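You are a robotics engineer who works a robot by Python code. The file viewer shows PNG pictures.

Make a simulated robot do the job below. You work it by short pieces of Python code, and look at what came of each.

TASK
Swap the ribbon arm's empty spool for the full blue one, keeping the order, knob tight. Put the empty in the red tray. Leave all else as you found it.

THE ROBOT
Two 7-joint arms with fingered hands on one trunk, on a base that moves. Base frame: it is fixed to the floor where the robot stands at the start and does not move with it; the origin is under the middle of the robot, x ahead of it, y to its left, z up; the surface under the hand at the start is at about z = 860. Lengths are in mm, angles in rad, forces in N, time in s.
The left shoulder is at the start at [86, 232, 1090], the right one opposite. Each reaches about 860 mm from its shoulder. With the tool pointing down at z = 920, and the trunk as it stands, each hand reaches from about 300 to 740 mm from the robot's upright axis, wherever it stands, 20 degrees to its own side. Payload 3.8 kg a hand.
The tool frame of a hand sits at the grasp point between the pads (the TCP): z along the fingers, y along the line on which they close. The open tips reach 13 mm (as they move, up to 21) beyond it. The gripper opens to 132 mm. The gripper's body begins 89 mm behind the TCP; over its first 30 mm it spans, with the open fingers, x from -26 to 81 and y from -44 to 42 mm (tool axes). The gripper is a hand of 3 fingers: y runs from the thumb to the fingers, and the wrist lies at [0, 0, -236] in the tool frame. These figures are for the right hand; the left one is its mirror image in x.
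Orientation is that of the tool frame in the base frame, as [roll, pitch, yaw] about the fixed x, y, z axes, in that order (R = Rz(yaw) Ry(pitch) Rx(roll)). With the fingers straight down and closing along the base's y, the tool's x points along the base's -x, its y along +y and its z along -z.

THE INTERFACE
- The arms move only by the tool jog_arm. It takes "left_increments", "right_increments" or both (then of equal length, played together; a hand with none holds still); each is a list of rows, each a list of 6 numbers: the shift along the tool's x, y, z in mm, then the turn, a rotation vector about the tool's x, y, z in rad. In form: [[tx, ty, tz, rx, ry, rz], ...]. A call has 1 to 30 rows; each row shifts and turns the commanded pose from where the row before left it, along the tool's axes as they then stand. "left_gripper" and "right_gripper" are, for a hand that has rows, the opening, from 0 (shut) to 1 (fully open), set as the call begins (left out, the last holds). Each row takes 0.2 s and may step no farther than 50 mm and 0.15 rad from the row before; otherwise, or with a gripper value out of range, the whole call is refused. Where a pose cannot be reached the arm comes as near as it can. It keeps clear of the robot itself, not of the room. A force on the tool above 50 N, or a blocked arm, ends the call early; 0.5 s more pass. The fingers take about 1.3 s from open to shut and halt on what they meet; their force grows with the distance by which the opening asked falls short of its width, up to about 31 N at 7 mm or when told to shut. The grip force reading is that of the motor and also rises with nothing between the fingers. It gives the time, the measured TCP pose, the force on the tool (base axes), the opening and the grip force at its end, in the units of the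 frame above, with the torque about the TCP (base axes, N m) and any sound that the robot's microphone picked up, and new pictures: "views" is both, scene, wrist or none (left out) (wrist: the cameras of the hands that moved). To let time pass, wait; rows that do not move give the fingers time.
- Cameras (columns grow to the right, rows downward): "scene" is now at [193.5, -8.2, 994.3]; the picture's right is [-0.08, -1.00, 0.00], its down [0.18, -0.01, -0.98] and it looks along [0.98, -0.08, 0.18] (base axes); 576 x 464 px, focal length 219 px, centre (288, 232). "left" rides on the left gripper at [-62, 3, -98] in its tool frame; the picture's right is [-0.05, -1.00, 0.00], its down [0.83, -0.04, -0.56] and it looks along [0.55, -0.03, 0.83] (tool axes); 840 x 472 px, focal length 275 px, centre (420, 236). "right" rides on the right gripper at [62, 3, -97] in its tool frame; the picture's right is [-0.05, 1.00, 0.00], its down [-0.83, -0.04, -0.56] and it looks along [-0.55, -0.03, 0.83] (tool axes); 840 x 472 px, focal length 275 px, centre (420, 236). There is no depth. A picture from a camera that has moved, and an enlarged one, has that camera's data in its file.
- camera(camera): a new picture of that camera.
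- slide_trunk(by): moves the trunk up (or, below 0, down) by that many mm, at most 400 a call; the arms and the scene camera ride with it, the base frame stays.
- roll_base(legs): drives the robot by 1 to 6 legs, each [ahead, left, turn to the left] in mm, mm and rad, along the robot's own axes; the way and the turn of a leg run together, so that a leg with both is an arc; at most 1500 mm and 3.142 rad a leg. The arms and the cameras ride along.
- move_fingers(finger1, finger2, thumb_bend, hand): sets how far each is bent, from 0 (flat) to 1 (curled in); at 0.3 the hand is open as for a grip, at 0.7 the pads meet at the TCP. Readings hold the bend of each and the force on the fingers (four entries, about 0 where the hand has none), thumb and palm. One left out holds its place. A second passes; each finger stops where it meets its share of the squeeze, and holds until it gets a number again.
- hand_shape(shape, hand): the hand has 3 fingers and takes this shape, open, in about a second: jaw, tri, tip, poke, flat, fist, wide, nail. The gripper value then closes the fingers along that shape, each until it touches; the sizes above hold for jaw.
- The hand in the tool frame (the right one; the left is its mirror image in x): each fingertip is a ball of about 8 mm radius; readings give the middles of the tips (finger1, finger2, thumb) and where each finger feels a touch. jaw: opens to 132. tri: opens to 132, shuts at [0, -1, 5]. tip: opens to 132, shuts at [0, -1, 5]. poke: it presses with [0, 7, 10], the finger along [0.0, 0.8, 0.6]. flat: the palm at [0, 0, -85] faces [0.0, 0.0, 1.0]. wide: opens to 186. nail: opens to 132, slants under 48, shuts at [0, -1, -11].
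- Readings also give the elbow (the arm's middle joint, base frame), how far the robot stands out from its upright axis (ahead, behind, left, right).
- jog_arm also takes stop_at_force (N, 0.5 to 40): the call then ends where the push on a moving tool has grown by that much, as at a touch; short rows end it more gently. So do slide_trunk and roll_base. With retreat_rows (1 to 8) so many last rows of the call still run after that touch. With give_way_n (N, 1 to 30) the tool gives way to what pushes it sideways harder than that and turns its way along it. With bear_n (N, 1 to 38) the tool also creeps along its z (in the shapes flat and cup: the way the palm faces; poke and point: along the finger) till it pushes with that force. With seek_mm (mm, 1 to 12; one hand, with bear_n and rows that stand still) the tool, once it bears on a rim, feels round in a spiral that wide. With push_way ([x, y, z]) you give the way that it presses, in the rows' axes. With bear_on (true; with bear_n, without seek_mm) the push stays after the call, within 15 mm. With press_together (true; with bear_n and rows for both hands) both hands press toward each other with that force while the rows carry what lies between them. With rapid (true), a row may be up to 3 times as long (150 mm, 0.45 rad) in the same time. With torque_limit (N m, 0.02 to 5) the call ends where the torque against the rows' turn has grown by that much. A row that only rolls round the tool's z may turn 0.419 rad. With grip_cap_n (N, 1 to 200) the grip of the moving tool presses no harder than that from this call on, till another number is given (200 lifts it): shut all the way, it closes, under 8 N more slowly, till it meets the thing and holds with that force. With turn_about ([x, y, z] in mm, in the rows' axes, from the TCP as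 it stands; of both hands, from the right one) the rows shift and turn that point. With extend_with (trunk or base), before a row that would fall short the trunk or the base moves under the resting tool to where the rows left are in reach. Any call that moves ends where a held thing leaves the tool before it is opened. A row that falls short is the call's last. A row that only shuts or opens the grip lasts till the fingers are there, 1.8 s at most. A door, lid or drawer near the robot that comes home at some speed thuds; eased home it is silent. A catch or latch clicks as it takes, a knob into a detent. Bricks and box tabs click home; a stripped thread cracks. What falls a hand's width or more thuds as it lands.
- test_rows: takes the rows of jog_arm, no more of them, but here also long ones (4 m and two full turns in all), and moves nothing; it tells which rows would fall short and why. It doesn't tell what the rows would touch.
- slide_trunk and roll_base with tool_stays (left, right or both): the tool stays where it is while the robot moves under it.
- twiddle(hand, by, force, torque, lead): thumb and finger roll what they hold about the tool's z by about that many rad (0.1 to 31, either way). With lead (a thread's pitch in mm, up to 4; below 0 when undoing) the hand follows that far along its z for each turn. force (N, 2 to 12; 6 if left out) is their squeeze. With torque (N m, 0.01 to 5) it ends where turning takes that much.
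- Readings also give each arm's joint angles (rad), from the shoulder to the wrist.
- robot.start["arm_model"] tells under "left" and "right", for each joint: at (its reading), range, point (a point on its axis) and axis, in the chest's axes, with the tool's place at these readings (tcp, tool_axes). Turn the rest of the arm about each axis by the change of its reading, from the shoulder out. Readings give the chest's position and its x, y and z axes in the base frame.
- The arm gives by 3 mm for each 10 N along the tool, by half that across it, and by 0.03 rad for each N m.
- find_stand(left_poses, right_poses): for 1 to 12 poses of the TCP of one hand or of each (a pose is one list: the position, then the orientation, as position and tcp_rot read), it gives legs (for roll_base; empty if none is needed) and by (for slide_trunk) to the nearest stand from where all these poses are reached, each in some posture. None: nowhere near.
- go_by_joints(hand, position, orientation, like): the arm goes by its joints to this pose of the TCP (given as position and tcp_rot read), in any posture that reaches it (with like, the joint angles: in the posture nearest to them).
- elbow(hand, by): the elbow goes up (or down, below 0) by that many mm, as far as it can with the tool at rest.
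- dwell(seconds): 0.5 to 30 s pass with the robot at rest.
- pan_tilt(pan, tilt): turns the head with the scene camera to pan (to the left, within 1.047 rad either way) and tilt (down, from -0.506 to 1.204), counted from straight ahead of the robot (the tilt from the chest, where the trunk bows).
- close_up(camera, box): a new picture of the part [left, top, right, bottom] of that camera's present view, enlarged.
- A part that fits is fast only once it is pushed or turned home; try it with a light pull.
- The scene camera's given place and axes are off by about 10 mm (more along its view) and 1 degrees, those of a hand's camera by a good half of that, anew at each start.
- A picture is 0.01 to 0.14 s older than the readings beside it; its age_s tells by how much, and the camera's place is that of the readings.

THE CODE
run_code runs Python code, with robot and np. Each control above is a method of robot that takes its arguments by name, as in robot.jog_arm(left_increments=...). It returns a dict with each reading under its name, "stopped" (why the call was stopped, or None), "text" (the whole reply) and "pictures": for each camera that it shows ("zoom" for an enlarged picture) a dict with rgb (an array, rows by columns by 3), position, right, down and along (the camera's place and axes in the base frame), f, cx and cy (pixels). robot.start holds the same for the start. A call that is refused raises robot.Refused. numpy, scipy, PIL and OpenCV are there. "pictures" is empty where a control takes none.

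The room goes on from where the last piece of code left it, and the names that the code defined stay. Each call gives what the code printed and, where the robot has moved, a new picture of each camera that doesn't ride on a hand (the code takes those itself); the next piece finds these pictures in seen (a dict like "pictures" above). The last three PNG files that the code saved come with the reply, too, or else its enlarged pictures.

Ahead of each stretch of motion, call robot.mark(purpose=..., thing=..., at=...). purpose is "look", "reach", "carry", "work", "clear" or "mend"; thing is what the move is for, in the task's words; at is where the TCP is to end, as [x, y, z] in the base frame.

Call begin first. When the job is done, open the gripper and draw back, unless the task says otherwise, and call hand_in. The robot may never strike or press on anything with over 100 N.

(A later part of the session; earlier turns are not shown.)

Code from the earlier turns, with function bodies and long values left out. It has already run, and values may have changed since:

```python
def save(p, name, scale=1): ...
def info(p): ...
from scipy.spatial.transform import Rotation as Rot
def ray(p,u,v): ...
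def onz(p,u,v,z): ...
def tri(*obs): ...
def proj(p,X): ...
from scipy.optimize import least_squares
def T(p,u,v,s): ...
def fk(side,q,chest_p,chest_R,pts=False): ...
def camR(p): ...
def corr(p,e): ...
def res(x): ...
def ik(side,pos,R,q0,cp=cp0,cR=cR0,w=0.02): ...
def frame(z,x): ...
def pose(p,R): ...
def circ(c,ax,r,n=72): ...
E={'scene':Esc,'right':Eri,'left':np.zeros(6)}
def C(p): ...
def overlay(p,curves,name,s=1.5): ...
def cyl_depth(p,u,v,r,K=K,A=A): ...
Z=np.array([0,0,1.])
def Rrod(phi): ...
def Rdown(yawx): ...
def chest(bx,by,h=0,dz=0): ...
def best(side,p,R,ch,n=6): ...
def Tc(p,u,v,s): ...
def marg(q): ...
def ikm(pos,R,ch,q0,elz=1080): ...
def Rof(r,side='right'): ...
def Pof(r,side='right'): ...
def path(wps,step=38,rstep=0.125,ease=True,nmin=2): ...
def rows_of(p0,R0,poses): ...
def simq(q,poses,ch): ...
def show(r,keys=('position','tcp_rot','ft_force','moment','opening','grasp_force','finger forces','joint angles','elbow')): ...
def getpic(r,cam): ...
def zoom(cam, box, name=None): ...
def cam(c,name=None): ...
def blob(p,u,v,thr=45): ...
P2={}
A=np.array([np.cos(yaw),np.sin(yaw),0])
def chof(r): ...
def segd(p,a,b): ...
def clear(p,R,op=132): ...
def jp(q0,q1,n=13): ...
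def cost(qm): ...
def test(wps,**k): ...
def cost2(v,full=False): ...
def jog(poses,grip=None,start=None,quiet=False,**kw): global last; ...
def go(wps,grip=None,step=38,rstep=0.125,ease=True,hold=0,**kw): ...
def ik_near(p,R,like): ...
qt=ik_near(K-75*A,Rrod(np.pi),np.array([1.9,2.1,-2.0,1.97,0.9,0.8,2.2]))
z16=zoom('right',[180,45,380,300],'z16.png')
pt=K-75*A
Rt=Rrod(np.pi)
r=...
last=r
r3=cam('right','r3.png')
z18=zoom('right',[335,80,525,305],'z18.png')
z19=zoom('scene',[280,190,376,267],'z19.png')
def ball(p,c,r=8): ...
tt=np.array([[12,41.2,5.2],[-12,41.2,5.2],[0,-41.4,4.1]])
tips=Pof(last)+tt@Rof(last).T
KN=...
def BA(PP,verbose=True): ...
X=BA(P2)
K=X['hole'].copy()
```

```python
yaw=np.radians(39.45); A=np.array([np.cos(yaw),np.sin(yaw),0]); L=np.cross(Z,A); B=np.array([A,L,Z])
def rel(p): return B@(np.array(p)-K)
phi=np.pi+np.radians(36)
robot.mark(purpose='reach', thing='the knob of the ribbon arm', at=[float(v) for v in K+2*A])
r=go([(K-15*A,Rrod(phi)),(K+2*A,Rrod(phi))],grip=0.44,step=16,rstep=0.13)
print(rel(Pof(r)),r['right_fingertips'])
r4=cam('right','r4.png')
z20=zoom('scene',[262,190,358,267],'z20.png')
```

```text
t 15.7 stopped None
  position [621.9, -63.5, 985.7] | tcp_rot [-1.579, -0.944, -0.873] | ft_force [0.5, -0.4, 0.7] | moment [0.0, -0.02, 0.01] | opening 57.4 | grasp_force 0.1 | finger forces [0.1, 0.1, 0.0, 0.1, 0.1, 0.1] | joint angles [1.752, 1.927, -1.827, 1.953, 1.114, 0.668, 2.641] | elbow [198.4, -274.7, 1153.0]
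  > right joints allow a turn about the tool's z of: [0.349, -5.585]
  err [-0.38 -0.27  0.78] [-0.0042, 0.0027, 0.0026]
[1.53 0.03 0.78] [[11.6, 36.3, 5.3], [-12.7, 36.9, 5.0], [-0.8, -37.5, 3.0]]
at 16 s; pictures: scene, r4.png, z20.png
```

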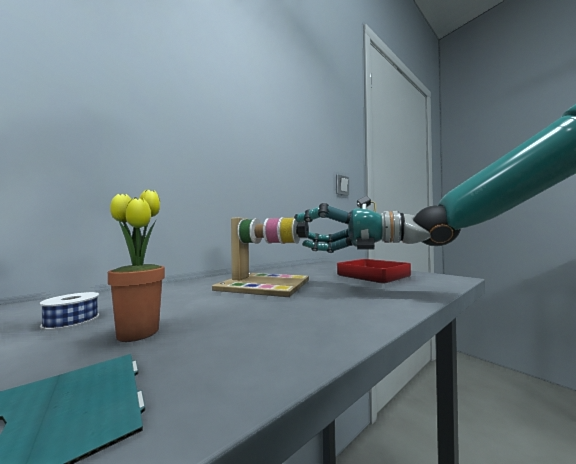

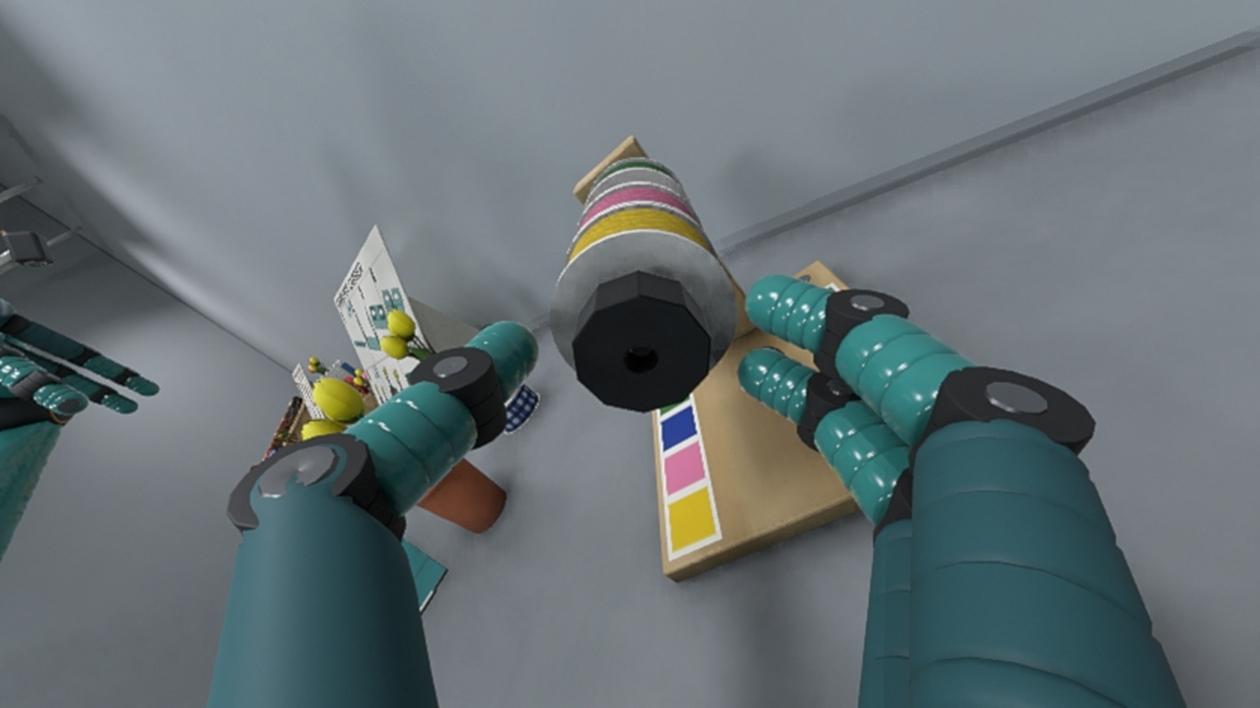

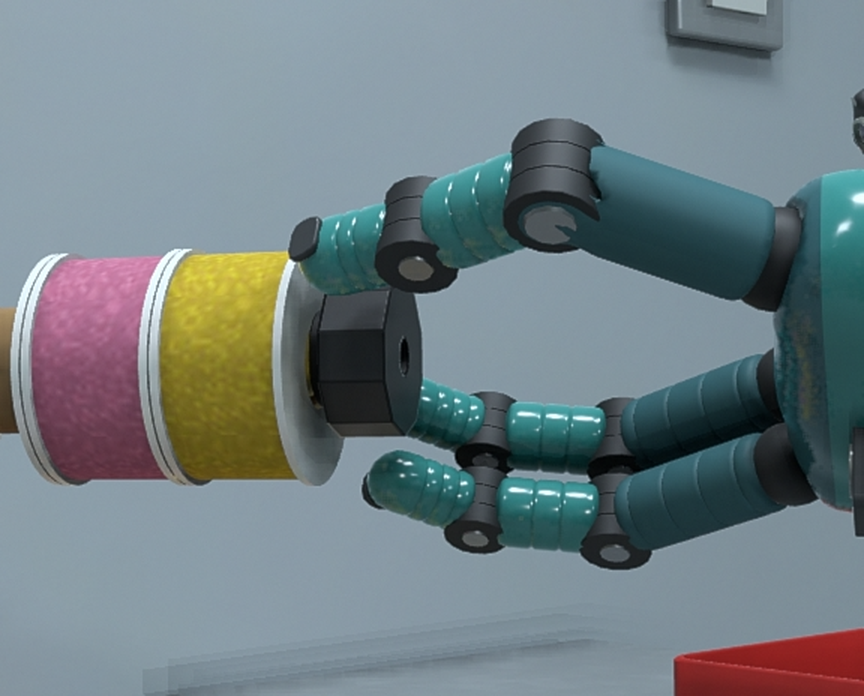

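```python
def raw(rows,**kw):
    global last
    r=robot.jog_arm(right_increments=[[float(v) for v in a] for a in rows],**kw); last=r
    return r
def ft(r):
    F=B@np.array(r['right_ft_force']); M=B@np.array(r['right_moment'])
    ph=Rot.from_matrix(Rrod(0).T@Rof(r)).as_matrix(); ph=np.arctan2(ph[1,0],ph[0,0])
    tz=B@Rof(r)[:,2]
    print('t %.1f'%r['clock'],'rel',rel(Pof(r)),'phi %.3f'%ph,'tilt(L,Z) %.4f %.4f'%(tz[1],tz[2]),'F',F,'M',np.round(M,3).tolist(),'open',r['right_opening'],'grip',r['right_grasp_force'],r['right_finger forces'],'q7',r['right_joint angles'][6],'stop',r['stopped'])
    for l in r['text'].split('\n'):
        if not l.startswith(('left_','right_','clock','trunk travel','robot x','stands out','chest ','head pan')): print('  >',l)
Z6=[0]*6
robot.mark(purpose='work', thing='the knob: unscrew it', at=[float(v) for v in K+2*A])
r=raw([Z6],right_gripper=0.0,grip_cap_n=26); ft(r); print(r['right_fingertips'])
r5=cam('right')
r=raw([[0,0,0,0,0,-0.025]]*2,torque_limit=1.0); ft(r)
r=raw([[0,0,0,0,0,-0.03]]*2,torque_limit=1.0); ft(r)
r6=cam('right','r6.png')
```

```text
t 17.5 rel [ 3.52  0.08 -0.92] phi -2.515 tilt(L,Z) -0.0036 -0.0072 F [ 1.23  1.97 -0.9 ] M [-0.049, -0.012, -0.09] open 28.6 grip 26.1 [12.2, 9.7, 0.0, 0.0, 23.5, 0.0] q7 2.635 stop None
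  > right joints allow a turn about the tool's z of: [0.349, -5.585]
[[12.2, 22.4, 5.3], [-12.5, 20.1, 4.2], [0.4, -21.7, 3.6]]
t 18.2 rel [ 3.53 -0.06 -1.12] phi -2.559 tilt(L,Z) -0.0021 -0.0029 F [0.03 4.12 0.2 ] M [0.22, 0.0, -0.05] open 28.6 grip 26.3 [12.0, 11.6, 0.1, 0.1, 23.5, 0.0] q7 2.59 stop None
  > right joints allow a turn about the tool's z of: [0.349, -5.585]
t 18.9 rel [ 3.47 -0.14 -1.22] phi -2.614 tilt(L,Z) -0.0006 -0.0051 F [1.69 3.79 0.8 ] M [0.251, 0.053, -0.03] open 28.3 grip 26.3 [12.0, 11.9, 0.1, 0.1, 23.7, 0.0] q7 2.534 stop None
  > right joints allow a turn about the tool's z of: [0.349, -5.411]
at 19 s; pictures: scene, r6.png
```

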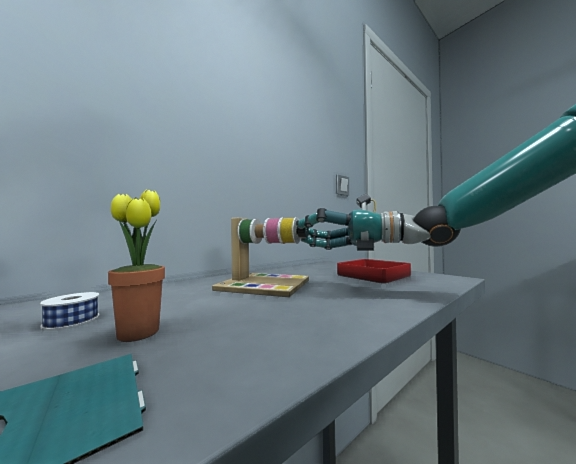

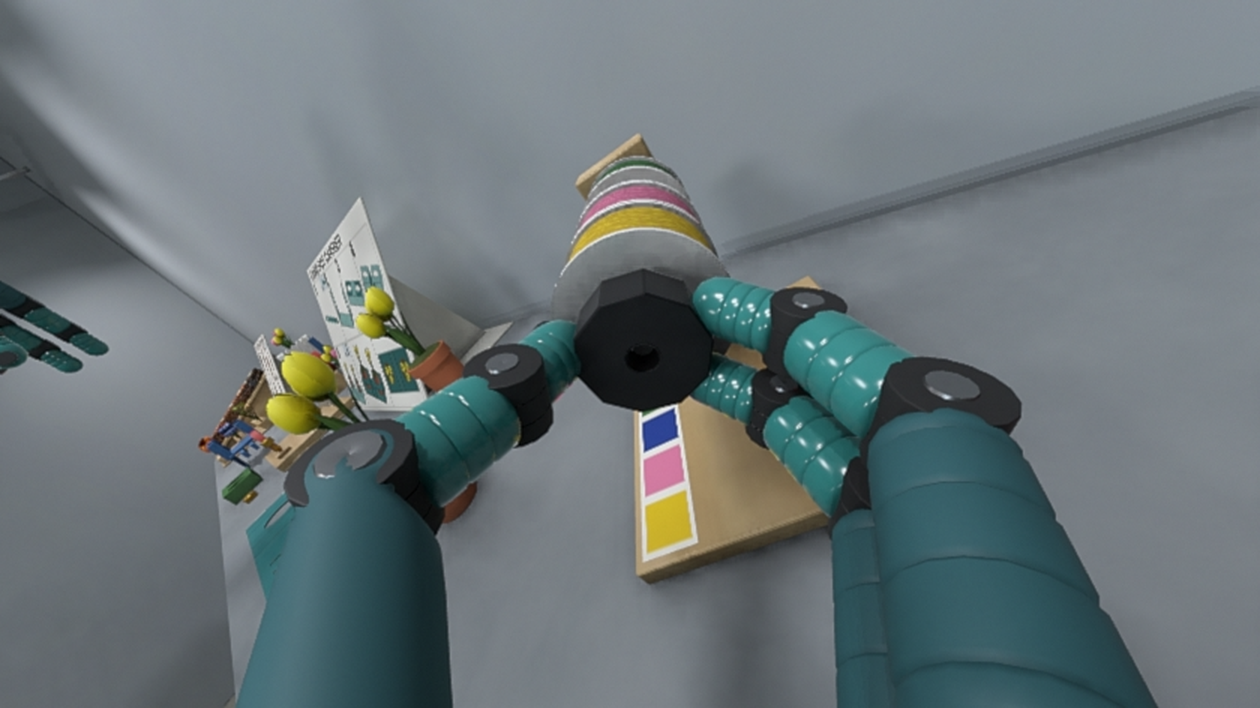

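```python
def twist(ang,lead,**kw):
    n=int(np.ceil(abs(ang)/0.38+1)); w=np.ones(n); w[0]=w[-1]=0.5; w=w/w.sum()*ang
    return raw([[0,0,a/(2*np.pi)*lead,0,0,a] for a in w],**kw)
r=twist(-(9*np.pi/5-0.11)+0.3,2.0,torque_limit=0.8); ft(r)
c=robot.camera(camera='right'); print([k for k in c.keys()])
r7=getpic(c,'right'); save(r7,'r7.png',1.5)
z21=zoom('scene',[262,190,358,267],'z21.png')
```

```text
t 22.2 rel [1.85 1.2  1.58] phi -1.582 tilt(L,Z) -0.0098 -0.0032 F [2.71 2.04 1.7 ] M [0.042, 0.004, 0.03] open 28.3 grip 25.8 [12.9, 11.3, 0.1, 0.1, 24.1, 0.1] q7 -2.726 stop None
  > right joints allow a turn about the tool's z of: [5.585, -0.175]
['stopped', 'text', 'taken', 'pictures']
at 22 s; pictures: scene, r7.png, z21.png
```

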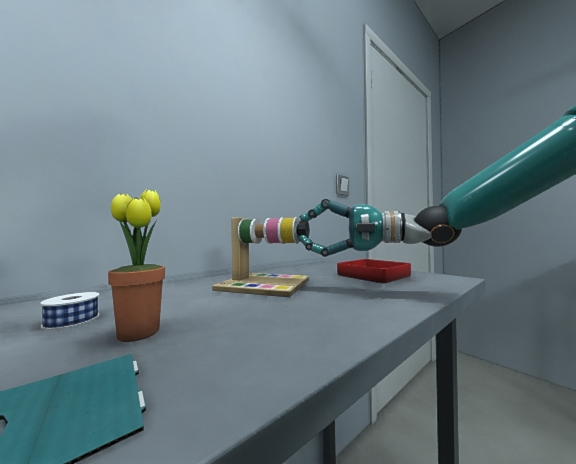

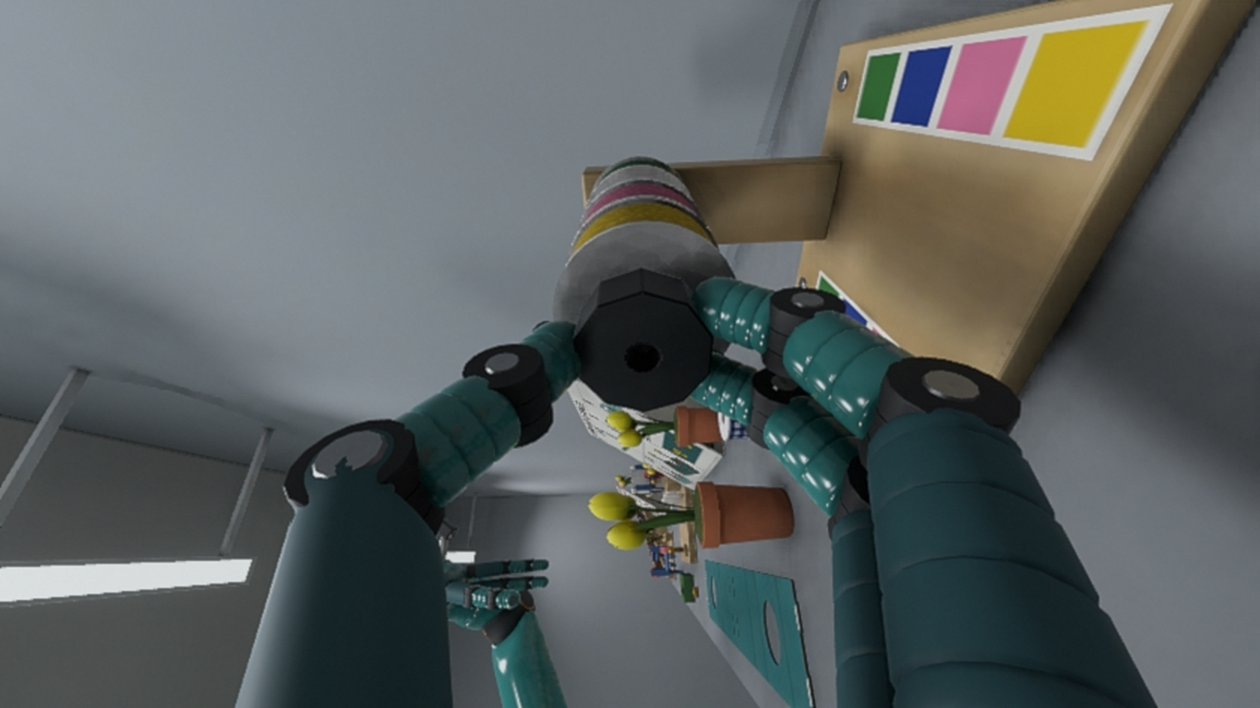

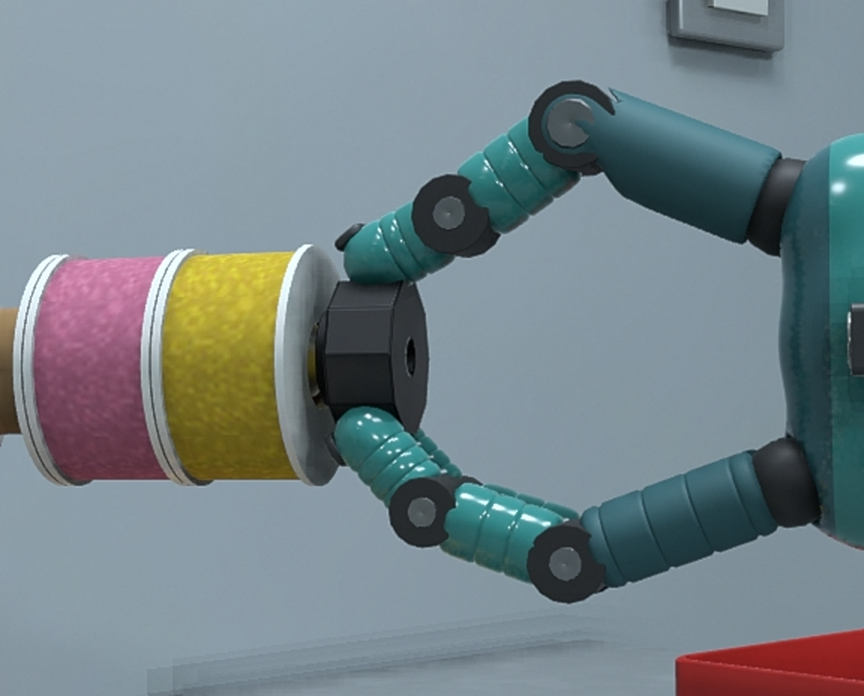

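```python
def trows(ang,dz,mx=0.41):
    n=int(np.ceil(abs(ang)/mx+1)); w=np.ones(n); w[0]=w[-1]=0.5; w=w/w.sum()
    return [[0,0,a*dz,0,0,a*ang] for a in w]
S8=8*np.pi/5; undone=5.35
def undo_stroke(give):
    global undone
    r=raw([Z6]+trows(S8,give),right_gripper=0.35); ft(r)
    r=raw([Z6]+trows(-S8,-(1.0+1.5)),right_gripper=0.0); ft(r); undone+=S8
    return r
r=undo_stroke(0.6)
z22=zoom('scene',[262,190,358,267],'z22.png')
```

```text
t 26.5 rel [ 1.06 -0.23 -0.82] phi -2.835 tilt(L,Z) -0.0114 -0.0034 F [ 0.87 -0.2   1.1 ] M [0.022, -0.005, -0.01] open 45.8 grip 0.0 [0.0, 0.0, 0.1, 0.0, 0.1, 0.0] q7 2.302 stop None
  > right joints allow a turn about the tool's z of: [0.698, -5.236]
t 30.8 rel [ 0.02 -1.18  0.58] phi -1.588 tilt(L,Z) -0.0088 -0.0032 F [ 5.41 -0.82  1.8 ] M [0.047, 0.026, 0.04] open 29.7 grip 25.7 [10.8, 11.5, 0.1, 0.0, 23.2, 0.0] q7 -2.723 stop None
  > right joints allow a turn about the tool's z of: [5.585, -0.175]
at 31 s; pictures: scene, z22.png
```

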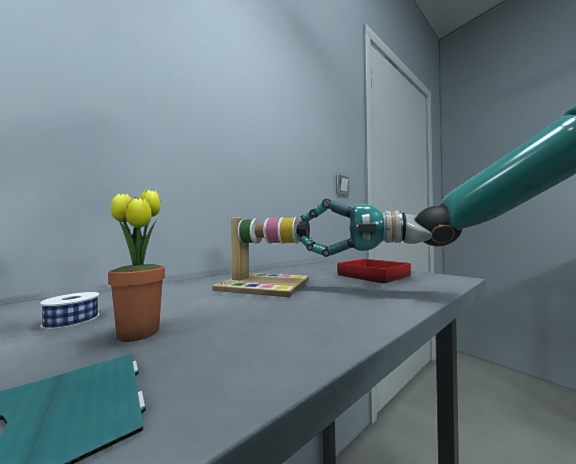

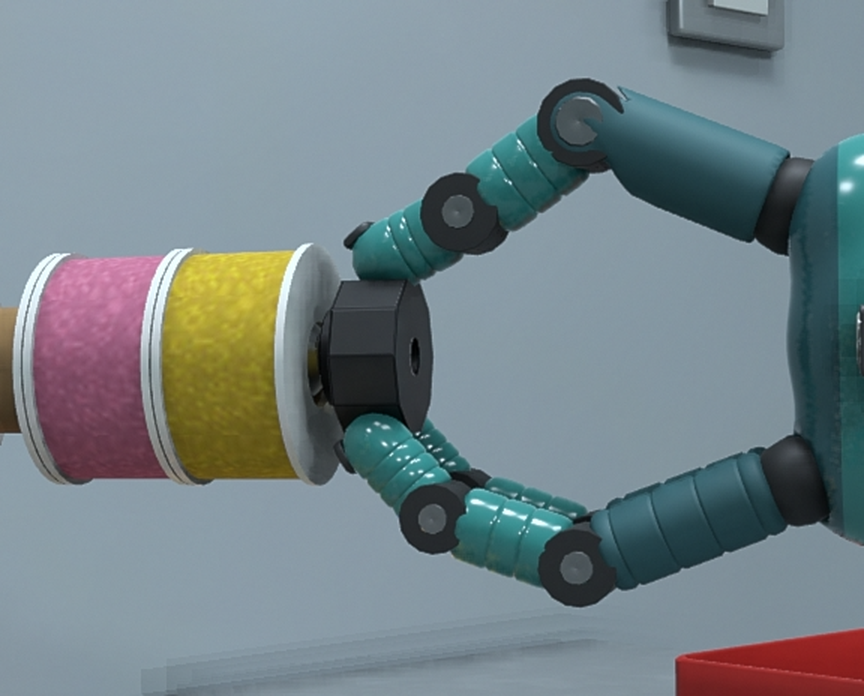

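```python
for i in range(3):
    r=undo_stroke(1.5)
    if (B@np.array(r['right_ft_force']))[0]<2.8 or r['stopped']: break
print(undone/2/np.pi)
z23=zoom('scene',[262,190,358,267],'z23.png')
r8=cam('right','r8.png')
```

```text
t 35.5 rel [-0.26  0.21 -0.72] phi -2.843 tilt(L,Z) -0.0082 -0.0048 F [ 0.03 -0.28 -0.2 ] M [0.02, -0.055, 0.04] open 46.5 grip 0.1 [0.0, 0.1, 0.0, 0.1, 0.0, 0.0] q7 2.306 stop None
  > right joints allow a turn about the tool's z of: [0.698, -5.236]
t 39.5 rel [-1.46  0.17  1.08] phi -1.589 tilt(L,Z) -0.0007 -0.0002 F [ 4.26  0.77 -0.4 ] M [0.019, 0.023, 0.02] open 28.9 grip 26.1 [12.2, 12.0, 0.0, 0.1, 22.4, 0.0] q7 -2.717 stop None
  > right joints allow a turn about the tool's z of: [5.585, -0.175]
t 44.2 rel [-1.43 -0.9  -0.02] phi -2.838 tilt(L,Z) -0.0046 -0.0025 F [ 0.11  0.3  -0.1 ] M [-0.02, -0.009, 0.01] open 46.3 grip 0.0 [0.0, 0.1, 0.1, 0.0, 0.0, 0.1] q7 2.313 stop None
  > right joints allow a turn about the tool's z of: [0.698, -5.236]
t 48.2 rel [-3.21  1.35 -1.12] phi -1.584 tilt(L,Z) -0.0018 -0.0052 F [4.47 1.5  0.5 ] M [0.0, 0.0, -0.01] open 29.9 grip 26.0 [13.2, 10.4, 0.1, 0.0, 21.9, 0.1] q7 -2.721 stop None
  > right joints allow a turn about the tool's z of: [5.585, -0.175]
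t 52.9 rel [-2.91  0.45  0.38] phi -2.838 tilt(L,Z) -0.0066 -0.0025 F [-0.1   0.99  0.3 ] M [0.032, -0.039, 0.0] open 44.6 grip 0.1 [0.1, 0.0, 0.1, 0.1, 0.0, 0.0] q7 2.309 stop None
  > right joints allow a turn about the tool's z of: [0.698, -5.236]
t 57.0 rel [-6.33 -0.23  0.38] phi -1.590 tilt(L,Z) -0.0028 -0.0042 F [ 0.15 -0.77 -0.4 ] M [-0.015, 0.013, 0.0] open 30.2 grip 26.0 [12.3, 12.3, 0.0, 0.0, 23.6, 0.0] q7 -2.717 stop None
  > right joints allow a turn about the tool's z of: [5.585, -0.175]
4.05147894554164
at 57 s; pictures: scene, z23.png, r8.png
```

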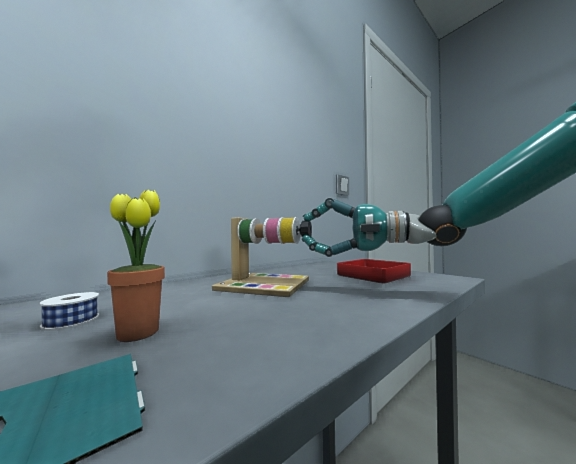

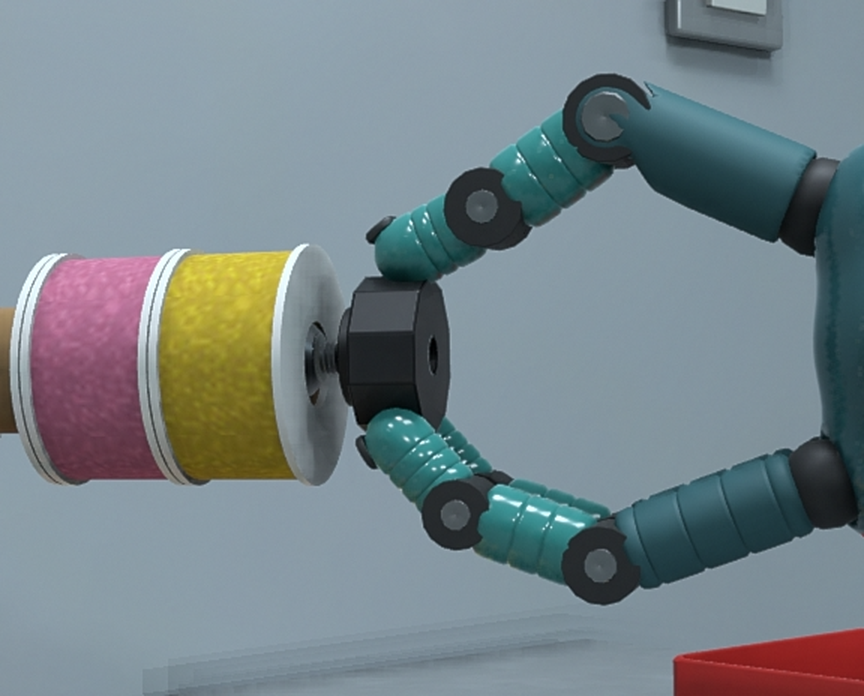

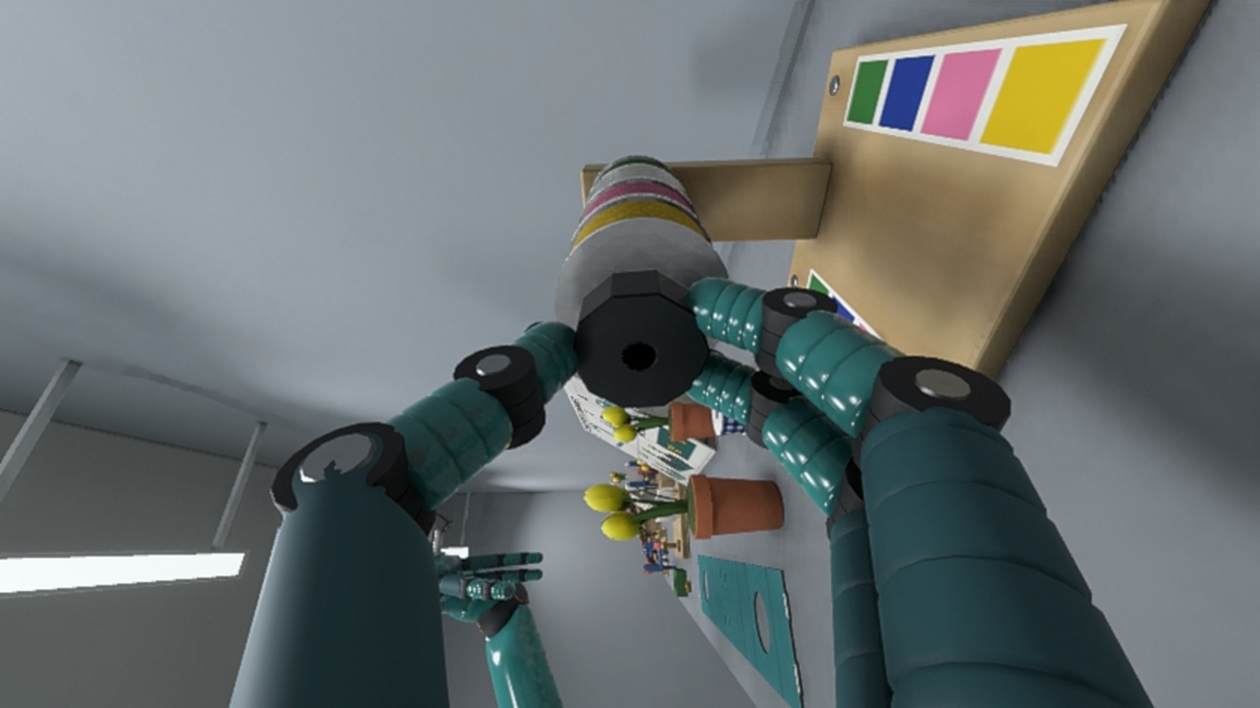

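```python
CMD=[Pof(last),Rof(last)]
def blend(pe,Re,r,k=0.35):
    CMD[0]=pe+k*(Pof(r)-pe); CMD[1]=Rot.from_rotvec(k*Rot.from_matrix(Rof(r)@Re.T).as_rotvec()).as_matrix()@Re
def jog(poses,grip=None,k=0.35,**kw):
    global last
    rows=rows_of(CMD[0],CMD[1],poses); r=None
    for i in range(0,len(rows),30):
        a=dict(right_increments=rows[i:i+30],**kw)
        if grip is not None and i==0: a['right_gripper']=float(grip)
        r=robot.jog_arm(**a); last=r
        if r['stopped']: break
    pe,Re=poses[-1]
    blend(pe,Re,r,1.0 if r['stopped'] else k)
    print('t %.1f n=%d'%(r['clock'],len(rows)),'pos',Pof(r),'rel',rel(Pof(r)),'err',B@(Pof(r)-pe),(B@Rot.from_matrix(Rof(r)@Re.T).as_rotvec()*1000).round(0),'\n   F',B@np.array(r['right_ft_force']),'M',(B@np.array(r['right_moment'])).round(2),'open',r['right_opening'],r['right_finger forces'],'q',np.array(r['right_joint angles']),'el',r['right_elbow'],'stop',r['stopped'])
    for l in r['text'].split('\n'):
        if not l.startswith(('left_','right_','clock','trunk travel','robot x','stands out','chest ','head pan','right joints allow')): print('  >',l)
    return r
def plan(wps,step=38,rstep=0.125,ease=True,pre=0,hold=0):
    ps=path([(CMD[0],CMD[1])]+wps,step=step,rstep=rstep,ease=ease)
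    return [(CMD[0],CMD[1])]*pre+ps+[ps[-1]]*hold
def go(wps,grip=None,step=38,rstep=0.125,ease=True,hold=0,pre=0,**kw):
    return jog(plan(wps,step,rstep,ease,pre,hold),grip=grip,**kw)
def chk(ps):
    t=robot.test_rows(right_increments=rows_of(CMD[0],CMD[1],ps)[:30]); print(len(ps),t['text'].split('\n')[0]); return 'every row is in reach' in t['text']
def W(a,l,z): 
    p=K+a*A+l*L; p[2]=z; return p
def Rp(pitch,phi=0):   # pitch 0 = along the rod, pi/2 = down
    return Rot.from_rotvec(L*pitch).as_matrix()@Rrod(phi)
ZR=K[2]; PH=-np.pi/2
Sk=(-45,160); Sy=(60,170); Sp=(-50,60)
ps=path([tuple(CMD),(W(-27,0,ZR),Rrod(PH))],step=9,ease=False)
ps+=path([ps[-1],(W(-48,15,ZR-2),Rp(0.15,PH)),(W(-50,130,945),Rp(1.3,PH)),(W(*Sk,900),Rp(np.pi/2,PH)),(W(*Sk,887),Rp(np.pi/2,PH))])
if chk(ps):
    robot.mark(purpose='carry', thing='the knob: park it on the table', at=W(*Sk,879).tolist())
    r=jog(ps)
    r9=cam('right','r9.png')
    z24=zoom('scene',[250,190,346,267],'z24.png')
```

```text
18 every row is in reach
t 61.1 n=18 pos [483.3  31.2 887.5] rel [-45.32 161.22 -97.42] err [-0.32  1.22  0.5 ] [ 3.  0. -4.] 
   F [-0.07 -0.72  0.2 ] M [-0.01  0.01 -0.02] open 29.9 [11.8, 13.1, 0.0, 0.0, 23.1, 0.0] q [-0.16  2.57  0.52  2.05 -0.93  0.94  0.11] el [292.2, -132.0, 1284.5] stop None
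at 61 s; pictures: scene, r9.png, z24.png
```

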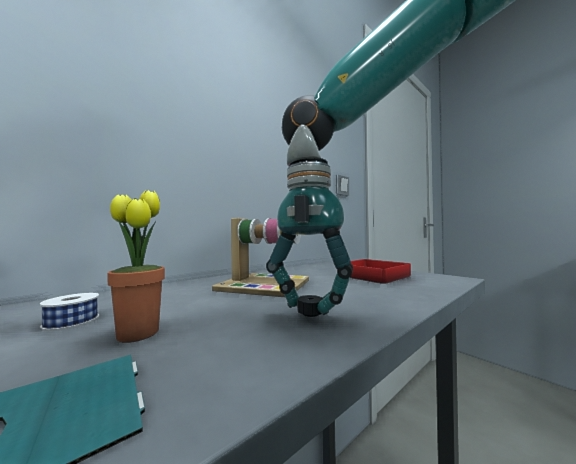

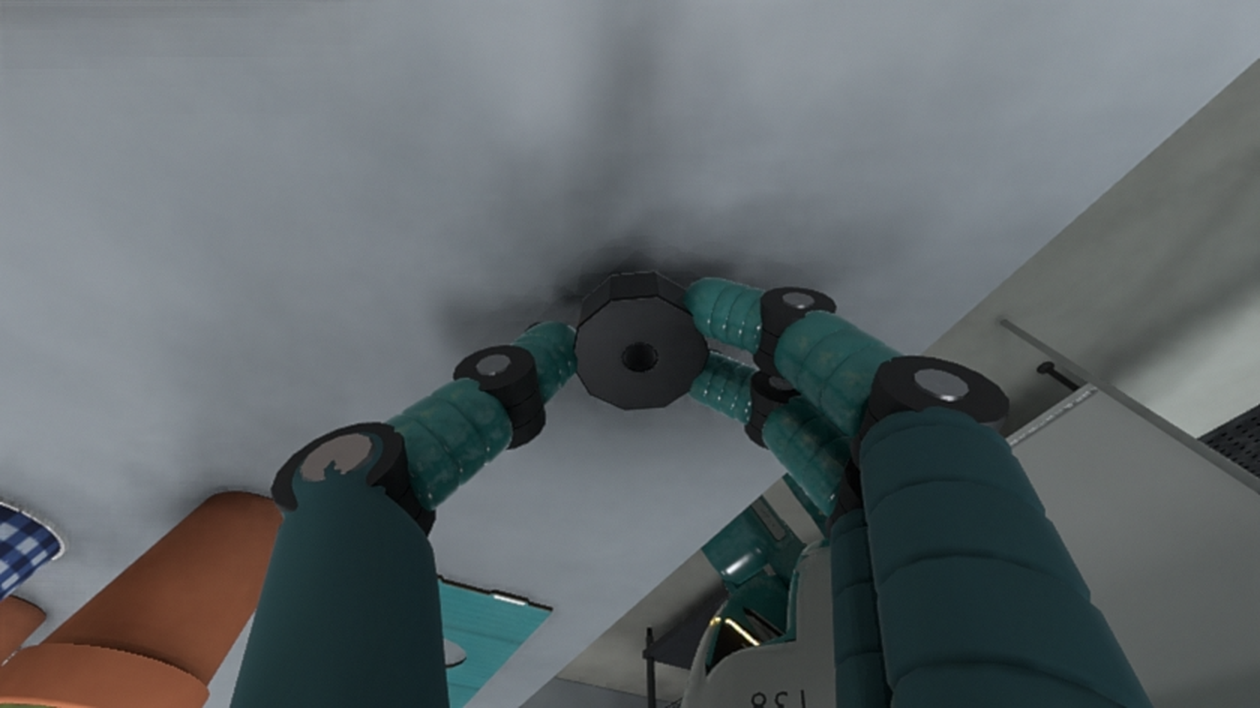

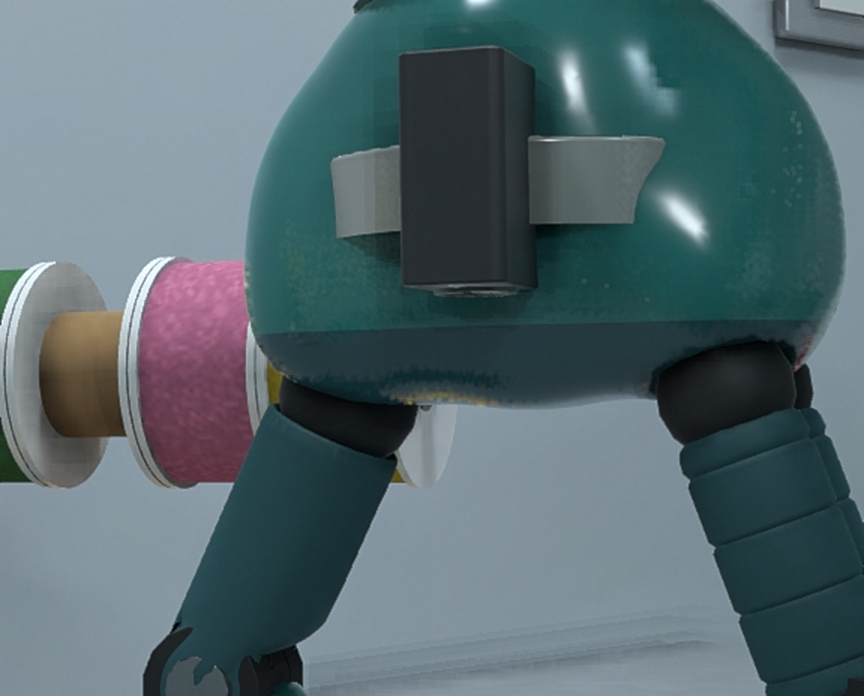

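```python
r=go([(W(*Sk,875),Rp(np.pi/2,PH))],step=1.8,ease=False,stop_at_force=2.5)
r10=cam('right')
uv=proj(C(getpic(robot.camera(camera='scene'),'scene')),W(*Sk,875))
z25=zoom('scene',[uv[0]-48,uv[1]-45,uv[0]+48,uv[1]+32],'z25.png')
```

```text
t 63.0 n=7 pos [485.4  31.4 879.2] rel [ -43.57  160.04 -105.72] err [1.43 0.04 4.2 ] [ 4. -1. -4.] 
   F [ 0.58 -0.09  0.3 ] M [0.04 0.03 0.07] open 29.9 [11.9, 13.3, 0.0, 0.0, 23.3, 0.0] q [-0.3   2.48  0.68  2.04 -1.05  1.02  0.19] el [297.8, -153.5, 1258.7] stop stopped in row 7 (right hand): the force on the tool changed by as much as was asked; the commanded pose now lies on the row's line, as far along as the tool got
  > stopped in row 7 (right hand): the force on the tool changed by as much as was asked; the commanded pose now lies on the row's line, as far along as the tool got
at 63 s; pictures: scene, z25.png
```

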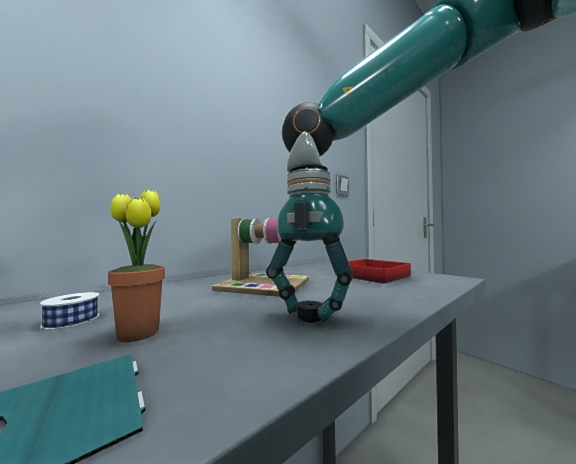

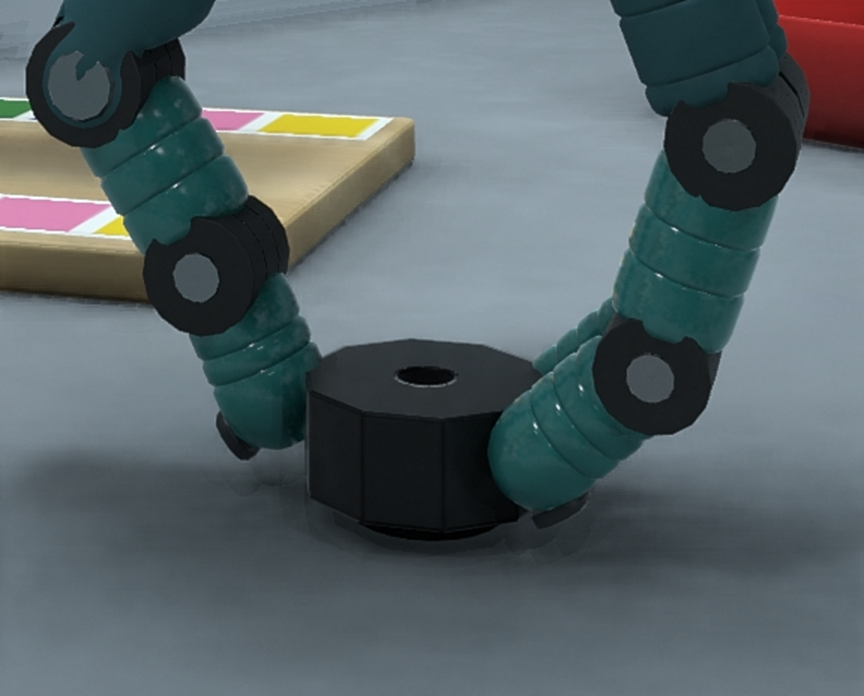

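```python
_jog=jog
def jog(poses,grip=None,k=0.35,**kw):
    p0=CMD[0].copy(); r=_jog(poses,grip=grip,k=k,**kw)
    if r['stopped'] and 'on the row' in r['stopped']:
        pts=np.array([p0]+[x[0] for x in poses]); m=Pof(r); best=None
        for i in range(len(pts)-1):
            d=pts[i+1]-pts[i]; t=np.clip((m-pts[i])@d/max(d@d,1e-9),0,1); c=pts[i]+t*d
            if best is None or np.linalg.norm(c-m)<best[0]: best=(np.linalg.norm(c-m),c,poses[i][1])
        blend(best[1],best[2],r,k)
    return r
knob_pose=(Pof(last),Rof(last)); print(last['right_fingertips'])
blend(W(*Sk,879.2),Rp(np.pi/2,PH),last)
PS=-np.pi/4; DN=np.pi/2
ps=[tuple(CMD)]+path([tuple(CMD),(W(*Sk,905),Rp(DN,PH)),(W(-50,120,950),Rp(1.2,PH*0.85)),(W(-35,12,ZR-2),Rp(0.15,PS)),(W(-8,0,ZR-1),Rrod(PS))],ease=False)
ps+=path([ps[-1],(W(30,0,ZR-1),Rrod(PS))],step=14,ease=False)
if chk(ps):
    robot.mark(purpose='clear', thing='the knob', at=W(*Sk,905).tolist())
    r=jog(ps[:1],grip=0.6,k=0)
    r11=cam('right','r11.png')
    robot.mark(purpose='reach', thing='the yellow spool', at=W(30,0,ZR-1).tolist())
    r=jog(ps[1:])
    r12=cam('right','r12.png')
    z26=zoom('scene',[250,190,346,267],'z26.png')
```

```text
[[11.6, 18.7, 5.1], [-11.5, 20.1, 4.7], [0.4, -24.1, 3.3]]
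19 every row is in reach
t 64.4 n=1 pos [485.5  31.3 879.2] rel [ -43.56  159.9  -105.72] err [ 0.94 -0.11  0.  ] [ 3. -2. -2.] 
   F [-0.36  0.82 -0.5 ] M [ 0.02 -0.03  0.01] open 77.9 [0.0, 0.0, 0.0, 0.0, 0.0, 0.1] q [-0.3   2.48  0.68  2.04 -1.05  1.02  0.19] el [297.8, -153.5, 1258.7] stop None
t 68.4 n=18 pos [646.1 -42.9 983.8] rel [33.31  0.56 -1.12] err [ 3.31  0.56 -0.12] [ 5.  2. -1.] 
   F [ 0.31 -0.25 -0.6 ] M [ 0.   -0.01 -0.01] open 77.8 [0.0, 0.0, 0.0, 0.1, 0.0, 0.0] q [ 0.42  1.07  0.26  1.88 -1.08  0.52 -0.1 ] el [179.4, -245.4, 904.7] stop None
at 68 s; pictures: scene, r11.png, r12.png, z26.png
```

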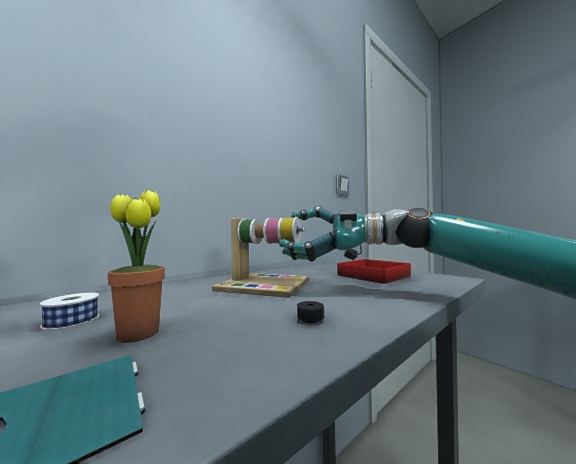

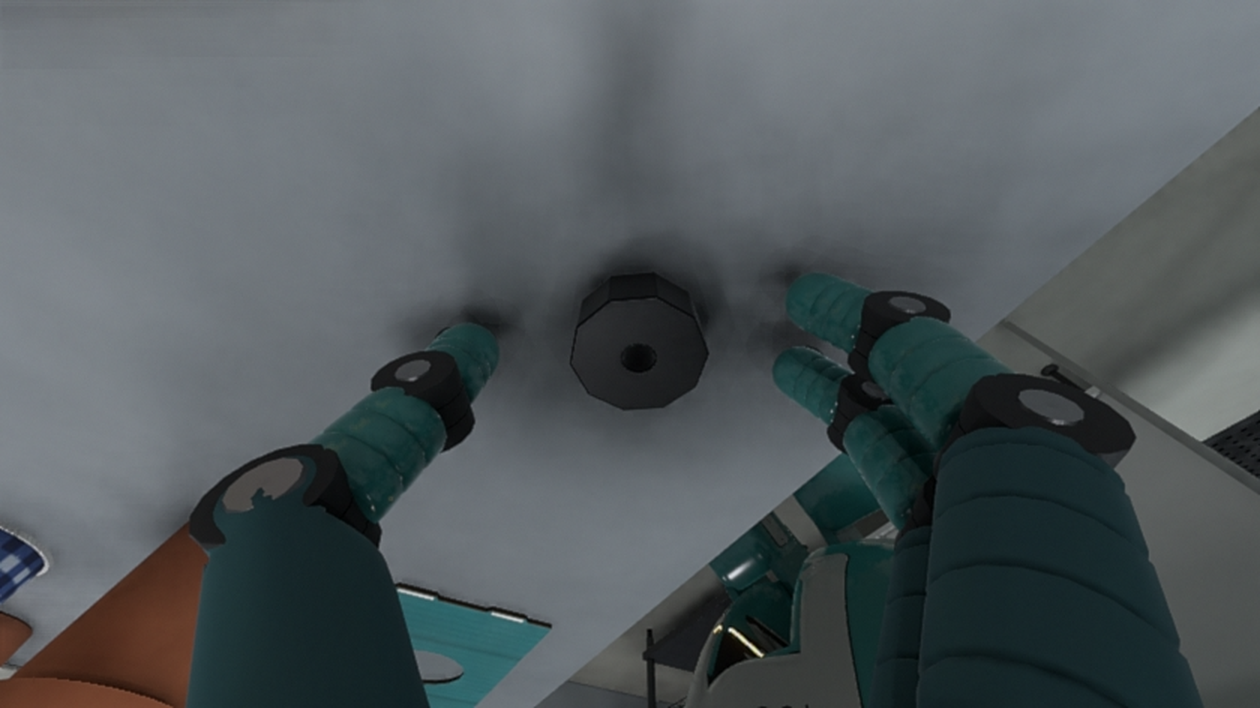

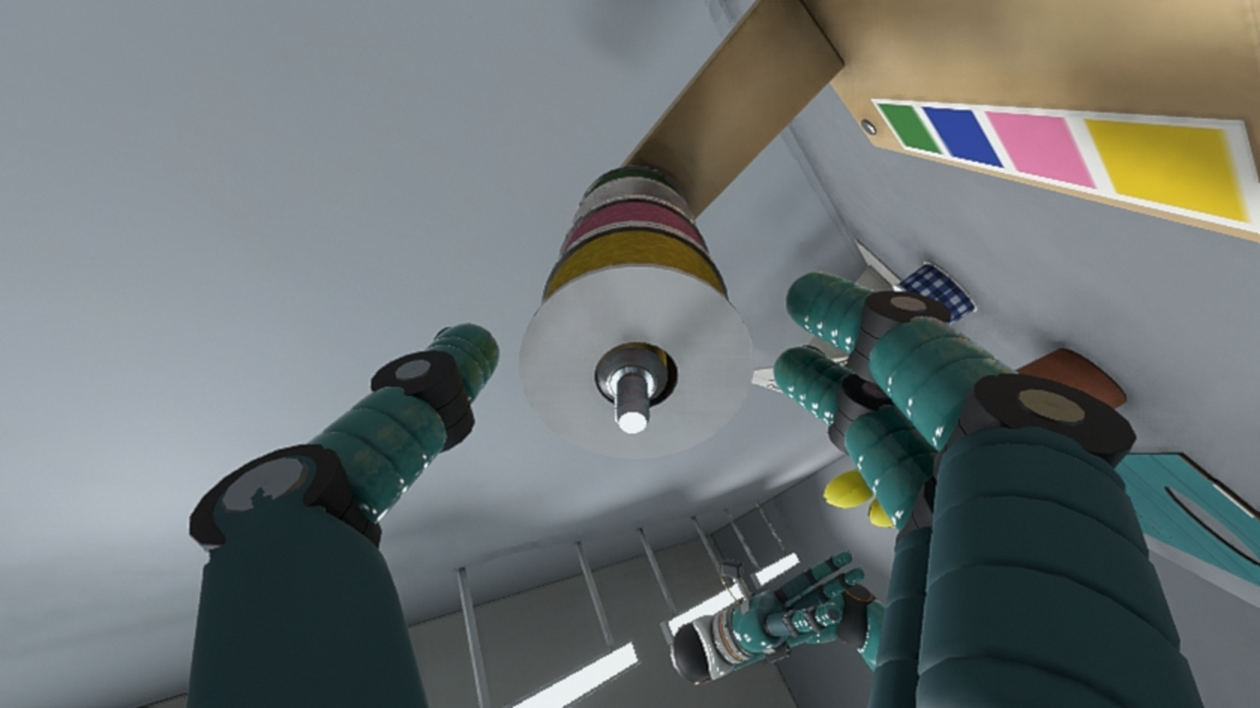

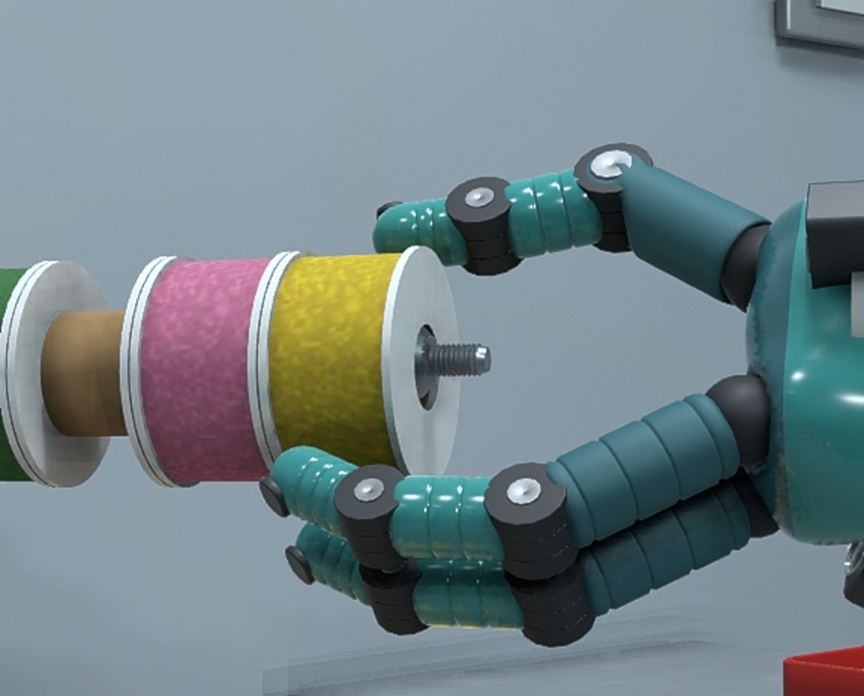

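```python
z27=zoom('right',[340,165,510,315],'z27.png')
robot.mark(purpose='reach', thing='the yellow spool', at=W(32,0,ZR-1).tolist())
r=jog([tuple(CMD)],grip=0.0,grip_cap_n=12); print(r['right_fingertips'])
r13=cam('right'); z28=zoom('right',[340,165,510,315])
def tool_of(p,r):  # picture with camera data in the tool frame
    c=C(p); R=Rof(r); q=dict(p); q['position']=R.T@(c['position']-Pof(r))
    for k in ('right','down','along'): q[k]=R.T@c[k]
    return q
RW=lambda a,dz=0,dl=0: K+a*A+dz*Z+dl*L
overlay(z28,[circ(RW(6),A,3.2),circ(RW(20),A,4),circ(RW(21),A,8),circ(RW(20,-1),A,10),circ(RW(20,-1),A,29)],'o1.png',1.3)
z29=zoom('scene',[250,190,346,267])
overlay(z29,[circ(RW(6),A,3.2),circ(RW(20),A,4),circ(RW(21),A,8),circ(RW(20,-1),A,10),circ(RW(20,-1),A,29)],'o2.png',1.5)
```

```text
t 70.1 n=1 pos [645.6 -43.3 983.7] rel [32.67  0.57 -1.22] err [ 1.51  0.37 -0.18] [4. 3. 0.] 
   F [-0.02 -0.5  -0.1 ] M [ 0.01  0.01 -0.02] open 50.9 [2.2, 1.7, 0.0, 0.0, 3.9, 0.1] q [ 0.42  1.07  0.26  1.89 -1.09  0.52 -0.1 ] el [178.3, -243.3, 905.2] stop None
[[11.6, 30.9, 5.9], [-11.9, 31.9, 5.1], [0.1, -37.1, 4.1]]
at 70 s; pictures: scene, z27.png, o1.png, o2.png
```

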